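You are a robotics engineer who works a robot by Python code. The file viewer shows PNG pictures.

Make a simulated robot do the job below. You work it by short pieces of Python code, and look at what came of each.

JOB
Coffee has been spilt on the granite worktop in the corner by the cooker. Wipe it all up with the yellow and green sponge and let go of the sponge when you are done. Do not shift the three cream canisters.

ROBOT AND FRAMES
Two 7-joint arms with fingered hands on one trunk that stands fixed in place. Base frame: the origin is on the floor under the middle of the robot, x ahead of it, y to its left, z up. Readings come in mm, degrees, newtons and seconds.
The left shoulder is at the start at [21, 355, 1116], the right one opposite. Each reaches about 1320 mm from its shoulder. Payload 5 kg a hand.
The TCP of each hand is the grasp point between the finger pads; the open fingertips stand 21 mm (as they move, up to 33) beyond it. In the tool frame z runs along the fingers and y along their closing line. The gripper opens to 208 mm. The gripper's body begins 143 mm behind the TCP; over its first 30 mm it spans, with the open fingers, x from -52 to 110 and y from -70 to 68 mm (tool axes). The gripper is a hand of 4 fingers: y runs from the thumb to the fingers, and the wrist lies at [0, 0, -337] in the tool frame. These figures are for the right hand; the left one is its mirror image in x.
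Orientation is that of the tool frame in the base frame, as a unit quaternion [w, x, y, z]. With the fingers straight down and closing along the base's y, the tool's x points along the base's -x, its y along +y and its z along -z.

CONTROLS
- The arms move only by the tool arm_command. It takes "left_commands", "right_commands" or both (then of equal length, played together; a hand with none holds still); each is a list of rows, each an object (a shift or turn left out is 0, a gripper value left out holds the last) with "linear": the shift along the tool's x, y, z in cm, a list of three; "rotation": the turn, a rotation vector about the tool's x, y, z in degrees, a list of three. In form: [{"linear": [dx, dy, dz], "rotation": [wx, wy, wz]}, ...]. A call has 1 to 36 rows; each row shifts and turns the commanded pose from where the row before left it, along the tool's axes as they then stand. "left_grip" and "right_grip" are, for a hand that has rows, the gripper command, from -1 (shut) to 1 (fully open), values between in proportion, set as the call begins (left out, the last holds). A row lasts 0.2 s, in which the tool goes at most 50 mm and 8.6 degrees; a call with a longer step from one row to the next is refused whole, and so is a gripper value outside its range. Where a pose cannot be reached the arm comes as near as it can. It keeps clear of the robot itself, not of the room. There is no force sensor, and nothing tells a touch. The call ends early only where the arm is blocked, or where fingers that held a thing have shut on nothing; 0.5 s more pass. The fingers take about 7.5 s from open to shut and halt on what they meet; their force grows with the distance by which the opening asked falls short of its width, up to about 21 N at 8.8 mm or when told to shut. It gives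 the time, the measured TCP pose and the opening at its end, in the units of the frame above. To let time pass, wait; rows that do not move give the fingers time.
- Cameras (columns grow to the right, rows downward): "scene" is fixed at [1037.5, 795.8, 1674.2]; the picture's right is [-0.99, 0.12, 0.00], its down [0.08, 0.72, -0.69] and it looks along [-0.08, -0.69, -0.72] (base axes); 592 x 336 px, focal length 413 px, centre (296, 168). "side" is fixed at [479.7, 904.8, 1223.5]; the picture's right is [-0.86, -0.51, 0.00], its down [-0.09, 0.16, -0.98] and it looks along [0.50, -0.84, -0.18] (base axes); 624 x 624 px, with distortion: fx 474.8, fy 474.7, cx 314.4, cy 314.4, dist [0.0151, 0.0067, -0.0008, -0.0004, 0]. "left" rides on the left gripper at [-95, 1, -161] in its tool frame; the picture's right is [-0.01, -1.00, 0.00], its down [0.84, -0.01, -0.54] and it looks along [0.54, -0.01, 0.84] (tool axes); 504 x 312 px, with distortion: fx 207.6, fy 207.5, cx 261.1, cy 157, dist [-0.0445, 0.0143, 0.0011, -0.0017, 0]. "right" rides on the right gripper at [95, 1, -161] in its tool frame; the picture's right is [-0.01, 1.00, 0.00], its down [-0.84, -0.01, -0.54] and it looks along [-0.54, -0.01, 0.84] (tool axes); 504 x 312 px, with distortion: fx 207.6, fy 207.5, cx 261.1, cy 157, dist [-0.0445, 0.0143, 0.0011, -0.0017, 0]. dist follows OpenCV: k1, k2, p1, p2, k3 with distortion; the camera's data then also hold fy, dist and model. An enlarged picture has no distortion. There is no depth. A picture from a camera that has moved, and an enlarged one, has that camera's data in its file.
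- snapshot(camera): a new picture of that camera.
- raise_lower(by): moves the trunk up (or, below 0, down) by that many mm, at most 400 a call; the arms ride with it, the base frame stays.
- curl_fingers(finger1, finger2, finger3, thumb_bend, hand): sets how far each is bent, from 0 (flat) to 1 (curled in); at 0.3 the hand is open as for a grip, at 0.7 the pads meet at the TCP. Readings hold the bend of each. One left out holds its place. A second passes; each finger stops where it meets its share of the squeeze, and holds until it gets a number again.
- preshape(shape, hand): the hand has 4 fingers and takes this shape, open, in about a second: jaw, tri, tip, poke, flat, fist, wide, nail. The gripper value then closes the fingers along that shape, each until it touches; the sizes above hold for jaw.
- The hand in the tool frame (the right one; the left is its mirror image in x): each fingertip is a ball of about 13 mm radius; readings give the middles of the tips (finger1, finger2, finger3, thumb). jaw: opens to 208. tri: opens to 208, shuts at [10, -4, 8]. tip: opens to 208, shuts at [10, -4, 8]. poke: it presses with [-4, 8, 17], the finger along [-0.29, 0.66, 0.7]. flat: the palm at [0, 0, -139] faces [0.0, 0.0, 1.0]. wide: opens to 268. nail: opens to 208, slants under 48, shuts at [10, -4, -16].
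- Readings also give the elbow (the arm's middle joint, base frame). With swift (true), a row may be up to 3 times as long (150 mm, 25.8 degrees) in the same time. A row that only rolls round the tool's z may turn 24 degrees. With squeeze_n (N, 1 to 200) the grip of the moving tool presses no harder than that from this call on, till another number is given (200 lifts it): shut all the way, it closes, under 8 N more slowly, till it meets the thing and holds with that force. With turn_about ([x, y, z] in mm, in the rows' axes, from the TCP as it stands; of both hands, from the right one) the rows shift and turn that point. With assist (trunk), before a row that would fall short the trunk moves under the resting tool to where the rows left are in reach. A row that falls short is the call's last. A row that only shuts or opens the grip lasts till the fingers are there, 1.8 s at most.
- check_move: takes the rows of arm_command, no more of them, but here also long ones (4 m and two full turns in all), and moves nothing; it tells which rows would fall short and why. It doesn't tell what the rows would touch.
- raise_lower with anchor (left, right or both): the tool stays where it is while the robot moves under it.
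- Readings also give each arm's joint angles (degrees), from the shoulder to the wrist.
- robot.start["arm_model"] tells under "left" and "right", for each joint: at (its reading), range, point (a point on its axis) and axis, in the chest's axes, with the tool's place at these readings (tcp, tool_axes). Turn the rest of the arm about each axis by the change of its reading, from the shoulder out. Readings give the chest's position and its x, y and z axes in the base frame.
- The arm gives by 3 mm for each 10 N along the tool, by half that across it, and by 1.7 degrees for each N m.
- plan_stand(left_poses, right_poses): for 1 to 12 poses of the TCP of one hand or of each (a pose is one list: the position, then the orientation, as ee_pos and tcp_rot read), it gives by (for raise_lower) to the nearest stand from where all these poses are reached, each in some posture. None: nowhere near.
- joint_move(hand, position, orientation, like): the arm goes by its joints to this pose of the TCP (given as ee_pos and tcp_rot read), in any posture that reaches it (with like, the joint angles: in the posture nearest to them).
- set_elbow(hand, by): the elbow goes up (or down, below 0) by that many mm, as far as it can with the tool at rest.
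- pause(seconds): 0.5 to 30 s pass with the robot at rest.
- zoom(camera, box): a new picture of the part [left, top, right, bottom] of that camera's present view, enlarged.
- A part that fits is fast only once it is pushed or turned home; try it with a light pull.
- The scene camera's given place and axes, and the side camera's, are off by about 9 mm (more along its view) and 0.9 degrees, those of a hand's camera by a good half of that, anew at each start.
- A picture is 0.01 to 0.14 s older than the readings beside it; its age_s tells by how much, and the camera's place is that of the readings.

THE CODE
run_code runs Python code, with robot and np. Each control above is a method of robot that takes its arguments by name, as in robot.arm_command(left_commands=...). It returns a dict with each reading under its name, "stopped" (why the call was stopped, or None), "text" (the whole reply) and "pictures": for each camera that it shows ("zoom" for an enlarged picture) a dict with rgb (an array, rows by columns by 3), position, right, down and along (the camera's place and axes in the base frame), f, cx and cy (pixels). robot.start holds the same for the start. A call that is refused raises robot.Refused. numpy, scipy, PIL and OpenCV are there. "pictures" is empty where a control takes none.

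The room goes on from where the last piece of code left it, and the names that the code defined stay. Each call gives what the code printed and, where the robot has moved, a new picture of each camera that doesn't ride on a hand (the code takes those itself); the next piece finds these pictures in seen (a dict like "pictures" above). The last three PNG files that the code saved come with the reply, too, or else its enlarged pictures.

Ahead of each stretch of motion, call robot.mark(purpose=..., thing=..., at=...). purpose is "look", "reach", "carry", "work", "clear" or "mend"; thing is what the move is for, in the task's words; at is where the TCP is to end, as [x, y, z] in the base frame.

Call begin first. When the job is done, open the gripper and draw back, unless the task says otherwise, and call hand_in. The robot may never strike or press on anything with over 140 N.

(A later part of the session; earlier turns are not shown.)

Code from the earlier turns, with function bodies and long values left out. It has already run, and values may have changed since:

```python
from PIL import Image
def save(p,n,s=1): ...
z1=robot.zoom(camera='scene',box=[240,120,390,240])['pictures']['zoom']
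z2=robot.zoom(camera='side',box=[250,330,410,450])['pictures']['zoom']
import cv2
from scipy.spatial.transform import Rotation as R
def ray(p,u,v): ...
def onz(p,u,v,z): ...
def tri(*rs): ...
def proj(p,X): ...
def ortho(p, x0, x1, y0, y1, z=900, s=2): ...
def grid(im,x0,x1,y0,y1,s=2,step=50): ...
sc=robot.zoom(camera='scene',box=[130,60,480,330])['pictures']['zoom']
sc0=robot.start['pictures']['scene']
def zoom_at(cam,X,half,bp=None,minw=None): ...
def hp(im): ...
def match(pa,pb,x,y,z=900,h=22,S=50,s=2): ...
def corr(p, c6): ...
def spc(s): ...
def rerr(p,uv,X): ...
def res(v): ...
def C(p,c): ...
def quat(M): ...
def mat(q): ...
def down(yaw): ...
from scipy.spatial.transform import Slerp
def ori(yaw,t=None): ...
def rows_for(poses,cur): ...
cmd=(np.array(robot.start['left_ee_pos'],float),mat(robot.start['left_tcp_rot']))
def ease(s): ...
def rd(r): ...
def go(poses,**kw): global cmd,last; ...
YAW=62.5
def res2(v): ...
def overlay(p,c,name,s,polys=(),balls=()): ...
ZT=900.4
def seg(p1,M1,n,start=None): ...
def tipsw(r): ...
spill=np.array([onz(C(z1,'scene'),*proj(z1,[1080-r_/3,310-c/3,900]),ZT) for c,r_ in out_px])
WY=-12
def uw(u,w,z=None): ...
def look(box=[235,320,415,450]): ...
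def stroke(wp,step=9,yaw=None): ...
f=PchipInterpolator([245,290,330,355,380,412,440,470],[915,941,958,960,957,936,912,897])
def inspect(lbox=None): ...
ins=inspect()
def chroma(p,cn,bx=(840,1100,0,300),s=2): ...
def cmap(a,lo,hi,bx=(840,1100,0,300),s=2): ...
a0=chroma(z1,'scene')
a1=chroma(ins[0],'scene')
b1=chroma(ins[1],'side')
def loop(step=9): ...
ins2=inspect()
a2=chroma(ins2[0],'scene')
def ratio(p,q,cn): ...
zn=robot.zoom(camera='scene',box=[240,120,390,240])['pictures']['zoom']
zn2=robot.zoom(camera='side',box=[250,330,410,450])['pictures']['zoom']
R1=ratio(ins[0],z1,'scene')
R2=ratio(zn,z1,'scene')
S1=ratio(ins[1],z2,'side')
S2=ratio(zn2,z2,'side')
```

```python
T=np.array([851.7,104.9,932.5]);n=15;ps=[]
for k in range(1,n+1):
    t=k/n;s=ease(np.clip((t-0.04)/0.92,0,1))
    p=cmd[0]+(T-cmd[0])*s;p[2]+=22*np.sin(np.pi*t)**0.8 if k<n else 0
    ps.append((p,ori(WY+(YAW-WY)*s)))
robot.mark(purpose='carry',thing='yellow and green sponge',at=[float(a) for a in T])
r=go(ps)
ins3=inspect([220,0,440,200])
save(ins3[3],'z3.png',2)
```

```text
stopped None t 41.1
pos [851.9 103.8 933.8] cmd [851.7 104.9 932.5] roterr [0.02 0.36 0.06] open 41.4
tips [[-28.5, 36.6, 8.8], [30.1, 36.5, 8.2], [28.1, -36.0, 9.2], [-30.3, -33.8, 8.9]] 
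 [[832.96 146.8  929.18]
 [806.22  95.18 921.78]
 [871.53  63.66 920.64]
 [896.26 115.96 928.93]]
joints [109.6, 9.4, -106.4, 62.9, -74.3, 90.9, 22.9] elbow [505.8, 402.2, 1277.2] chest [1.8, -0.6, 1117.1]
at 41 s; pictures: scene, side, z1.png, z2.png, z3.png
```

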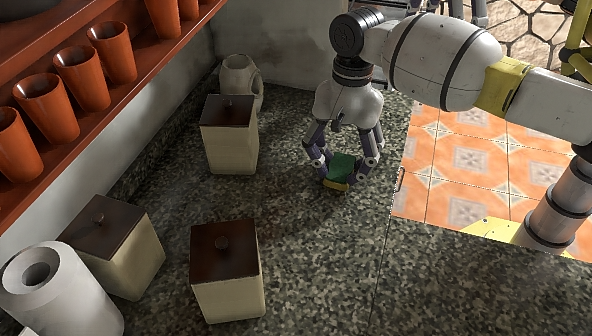

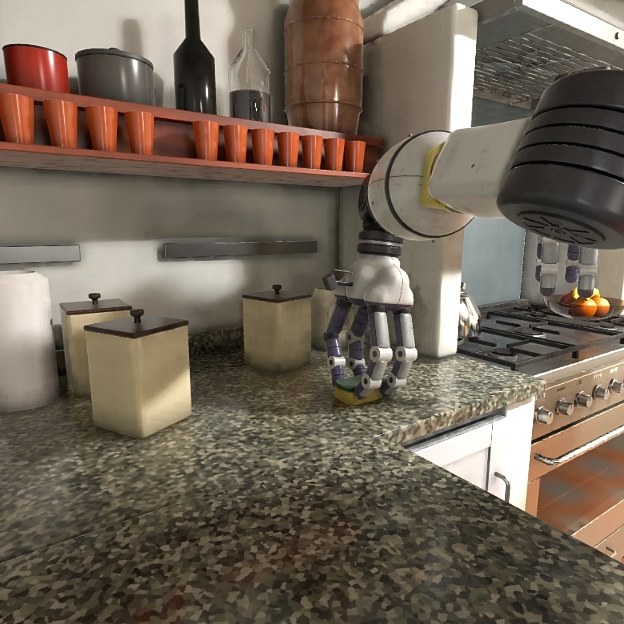

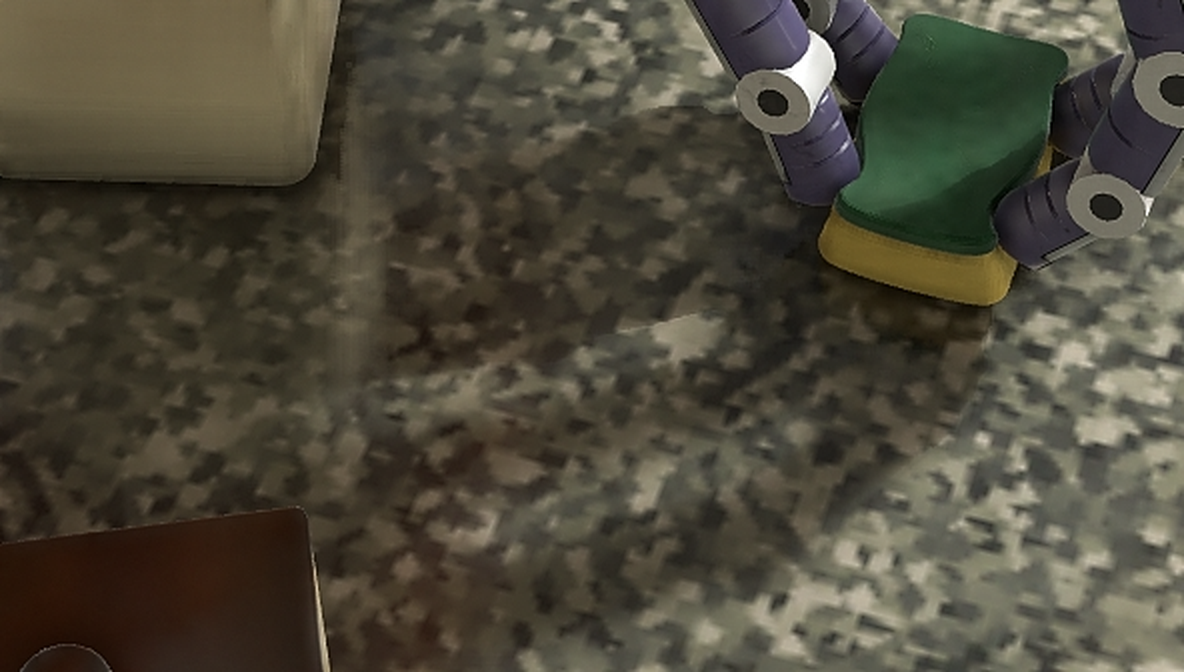

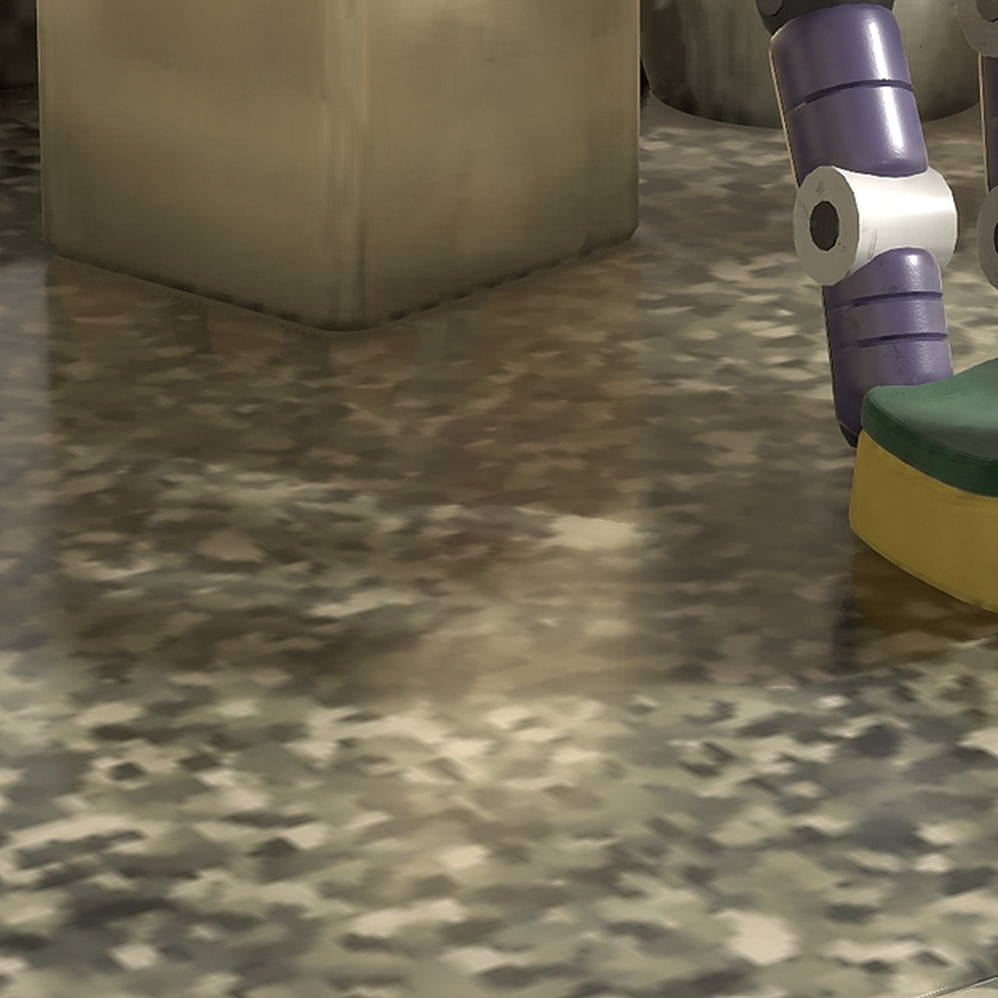

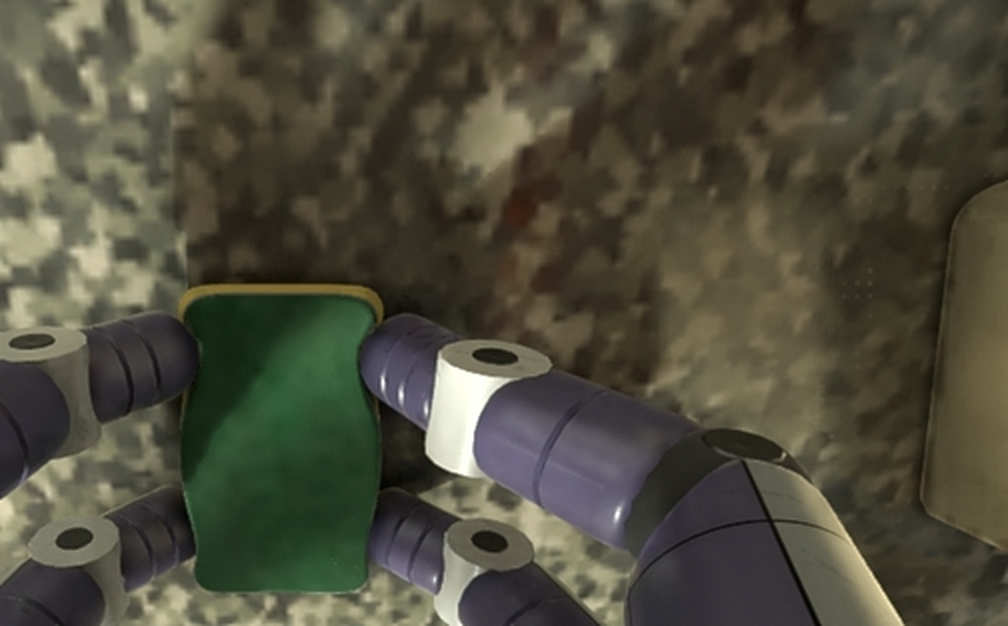

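```python
E=np.array([690,320,1120.])
robot.mark(purpose='clear',thing='yellow and green sponge',at=[float(a) for a in E])
r=go([cmd],left_grip=-0.15)
if r['left_opening']>72:
    sl=Slerp([0,1],R.from_matrix([cmd[1],ori(35,0)]));n=15;ps=[]
    for k in range(1,n+1):
        s=ease(k/n);h=s**2.2;ps.append((cmd[0]+(E-cmd[0])*np.array([h,h,1-(1-s)**1.7]),sl(h).as_matrix()))
    ck=robot.check_move(left_commands=rows_for(ps,cmd))['text'];print(ck)
    if 'every row' in ck: r=go(ps,left_grip=0.6)
zn=robot.zoom(camera='scene',box=[240,120,390,240])['pictures']['zoom']
zn2=robot.zoom(camera='side',box=[250,330,410,450])['pictures']['zoom']
scn=robot.zoom(camera='scene',box=[130,60,480,330])['pictures']['zoom']
save(zn,'z1.png',2);save(zn2,'z2.png',1.6)
full=robot.snapshot(camera='scene')['pictures']['scene']
d1=np.clip(np.abs(scn['rgb'].astype(float)-sc['rgb'])*4,0,255);d2=np.clip(np.abs(full['rgb'].astype(float)-sc0['rgb'])*4,0,255)
save({'rgb':np.vstack([d1,d2])},'z3.png',1.7)
```

```text
stopped None t 42.0
pos [851.5 105.3 932.8] cmd [851.7 104.9 932.5] roterr [ 0.06 -0.15  0.09] open 88.2
tips [[-28.3, 56.0, 8.8], [28.8, 56.7, 9.3], [28.8, -56.8, 8.8], [-28.1, -57.4, 8.9]] 
 [[815.26 157.05 927.98]
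 [788.67 107.25 919.42]
 [889.39  54.94 920.12]
 [915.85 104.68 928.07]]
joints [110.1, 9.5, -107.3, 63.6, -73.9, 90.0, 23.2] elbow [502.5, 405.9, 1277.6] chest [2.0, -0.6, 1117.5]
every row is in reach
left fingertips at the last pose, as now bent (base frame): [[681.0, 383.0, 1112.0], [634.0, 350.0, 1112.0], [699.0, 256.0, 1112.0], [747.0, 290.0, 1112.0]]
stopped None t 45.4
pos [ 690.2  321.1 1120.5] cmd [ 690.  320. 1120.] roterr [-0.15 -0.29  0.17] open 165.6
tips [[-29.2, 96.6, 8.0], [29.3, 95.9, 8.0], [28.2, -96.1, 8.3], [-29.7, -96.1, 7.6]] 
 [[ 658.47  416.87 1112.09]
 [ 611.06  382.6  1111.94]
 [ 722.54  226.28 1112.61]
 [ 769.86  259.63 1113.46]]
joints [122.9, 39.7, -98.1, 89.2, -65.1, 102.8, -4.3] elbow [372.9, 650.5, 1334.7] chest [1.4, 0.6, 1116.1]
at 45 s; pictures: scene, side, z1.png, z2.png, z3.png
```

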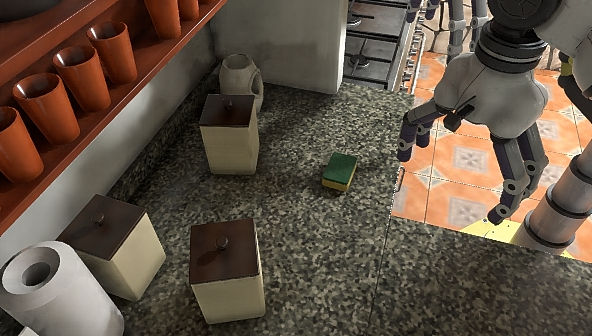

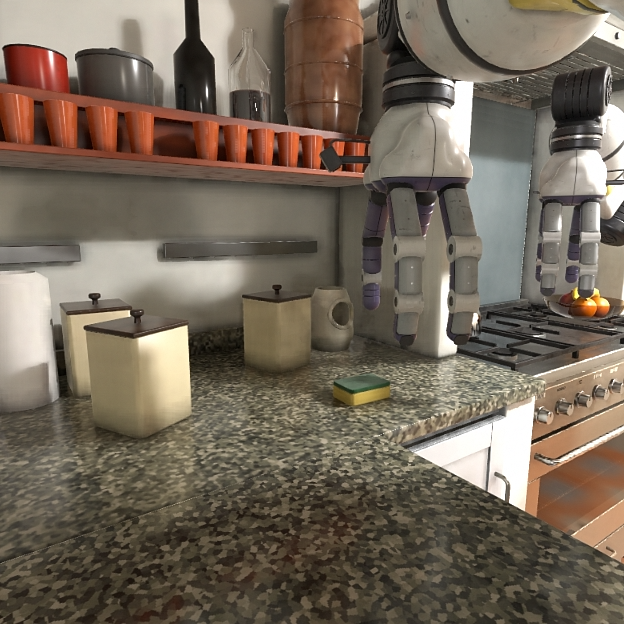

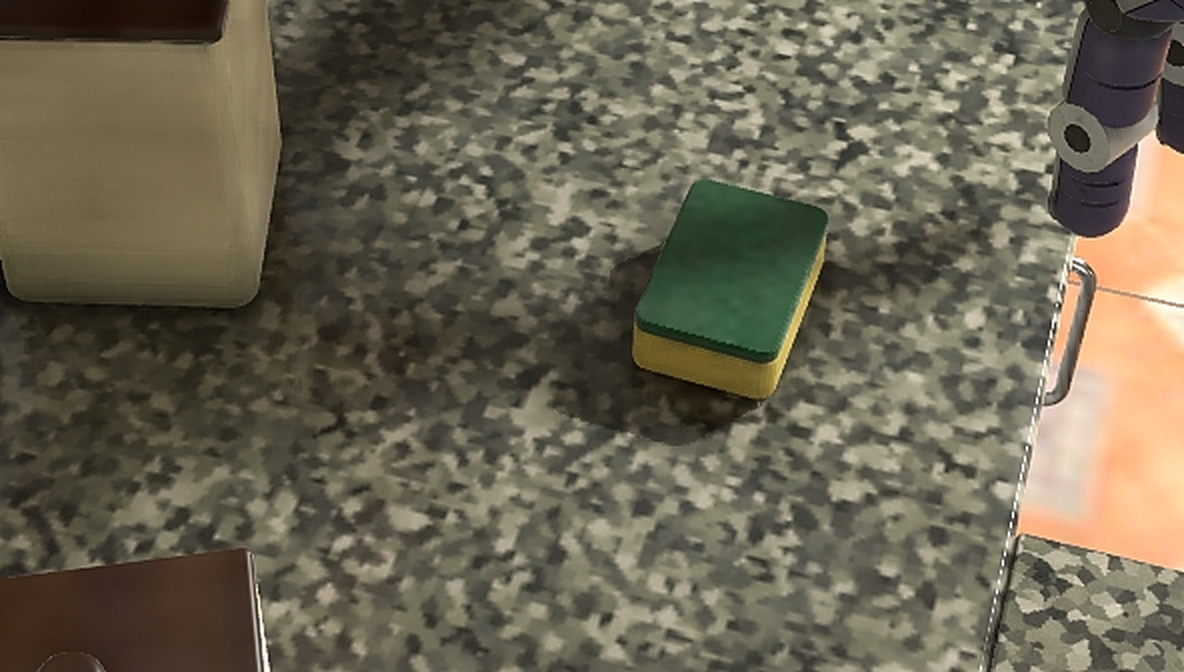

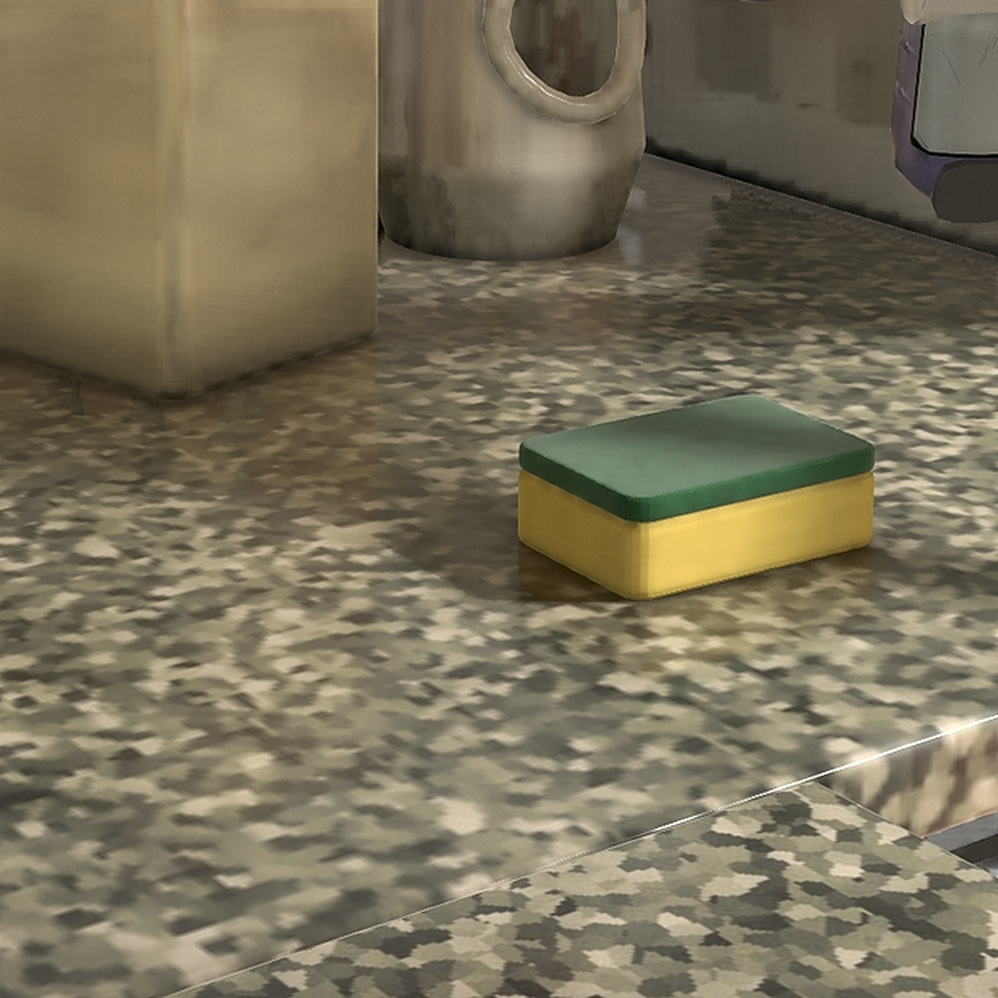

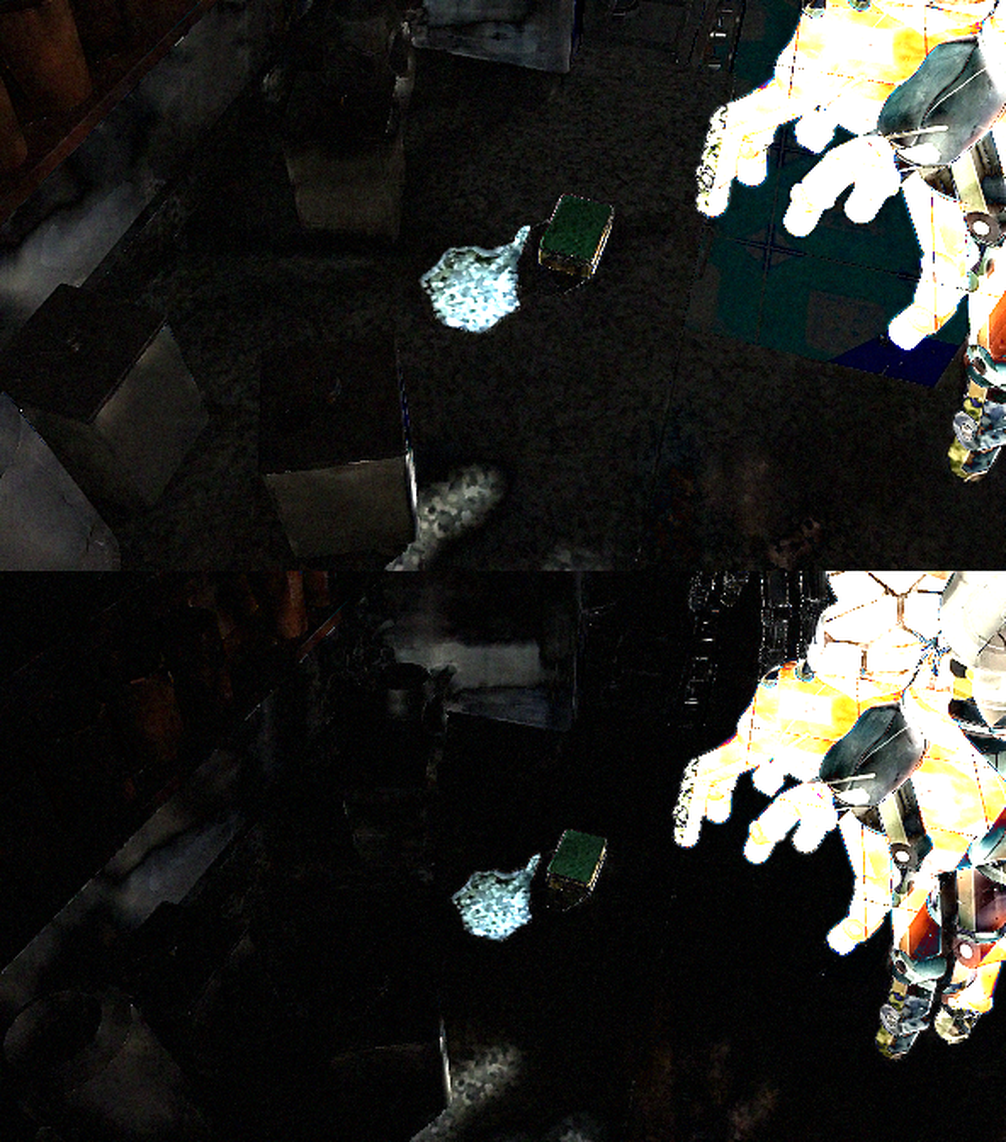

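```python
a3=chroma(zn,'scene')
Image.fromarray(np.hstack([cmap(a3[0]+a3[1],0,.6),cmap(ratio(zn,z1,'scene'),-.1,.2)])).save('o2.png')
save(robot.zoom(camera='scene',box=[100,80,420,260])['pictures']['zoom'],'z1.png',2)
save(robot.zoom(camera='scene',box=[250,160,592,336])['pictures']['zoom'],'z2.png',2)
```

```text
at 45 s; pictures: o2.png, z1.png, z2.png
```

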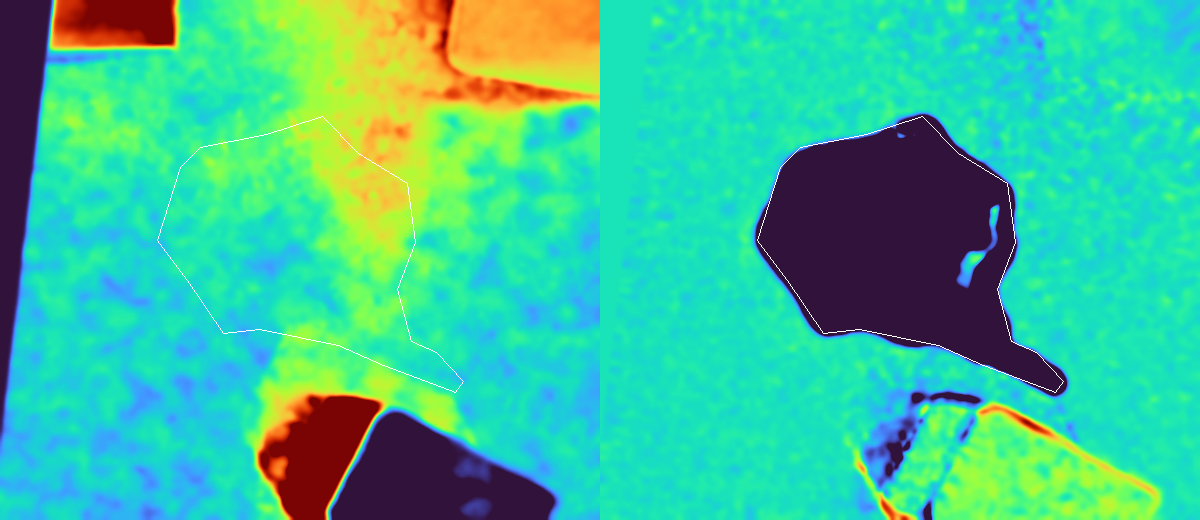

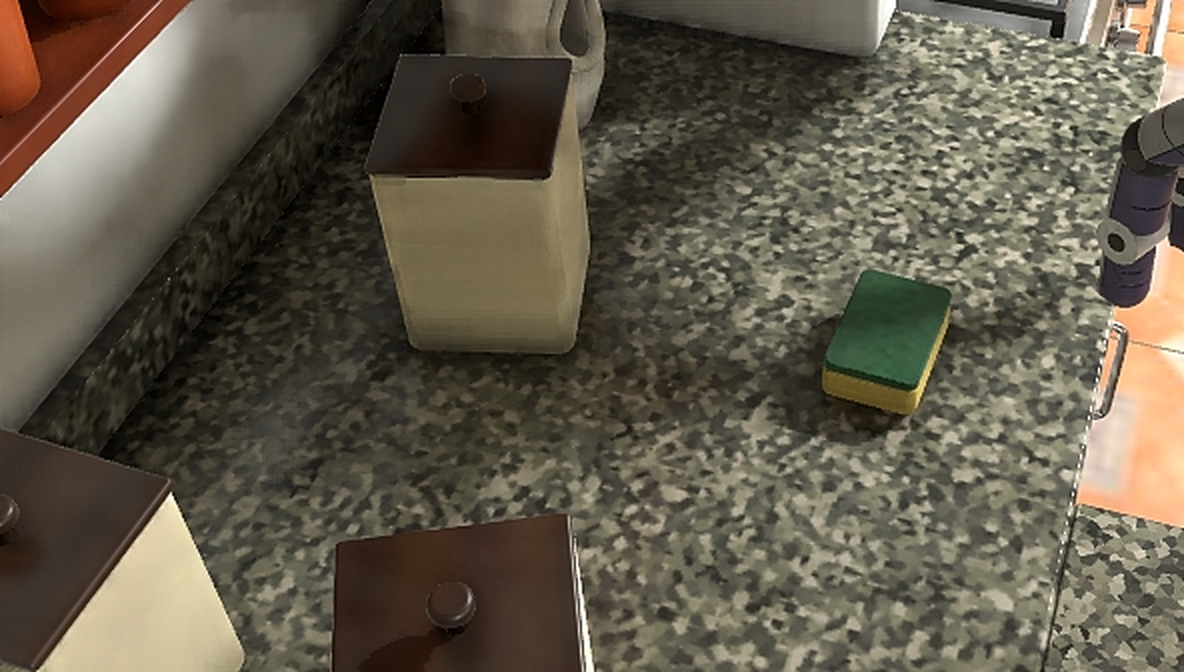

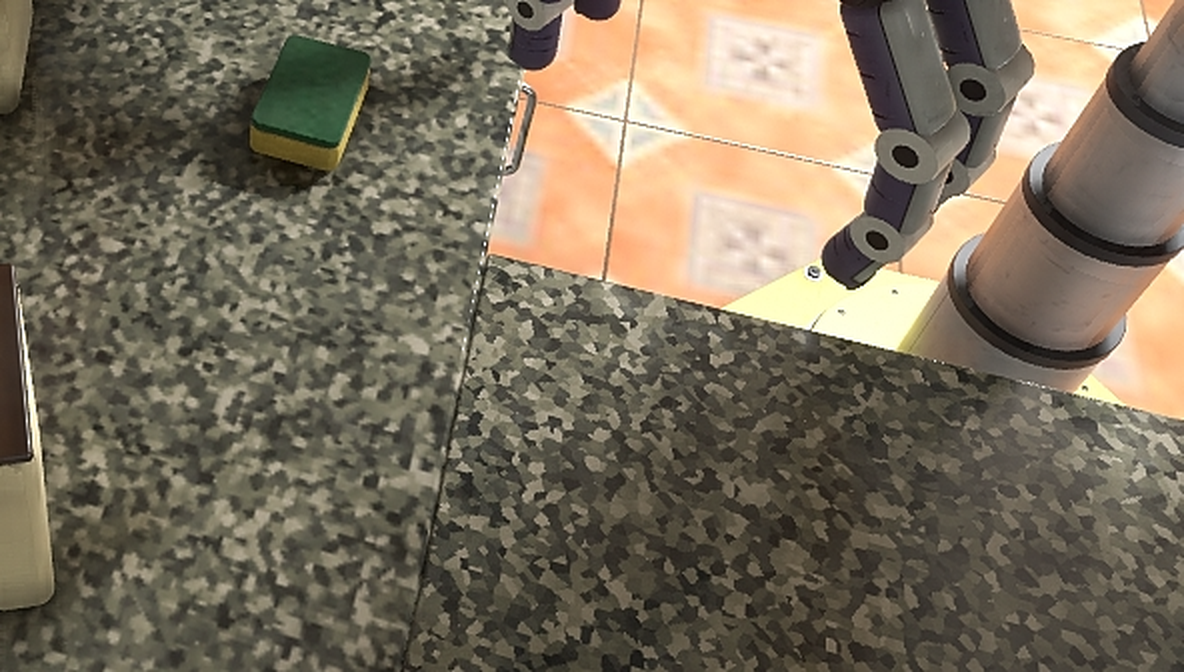

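Request:
hand_in()

```text
Handed in.
```

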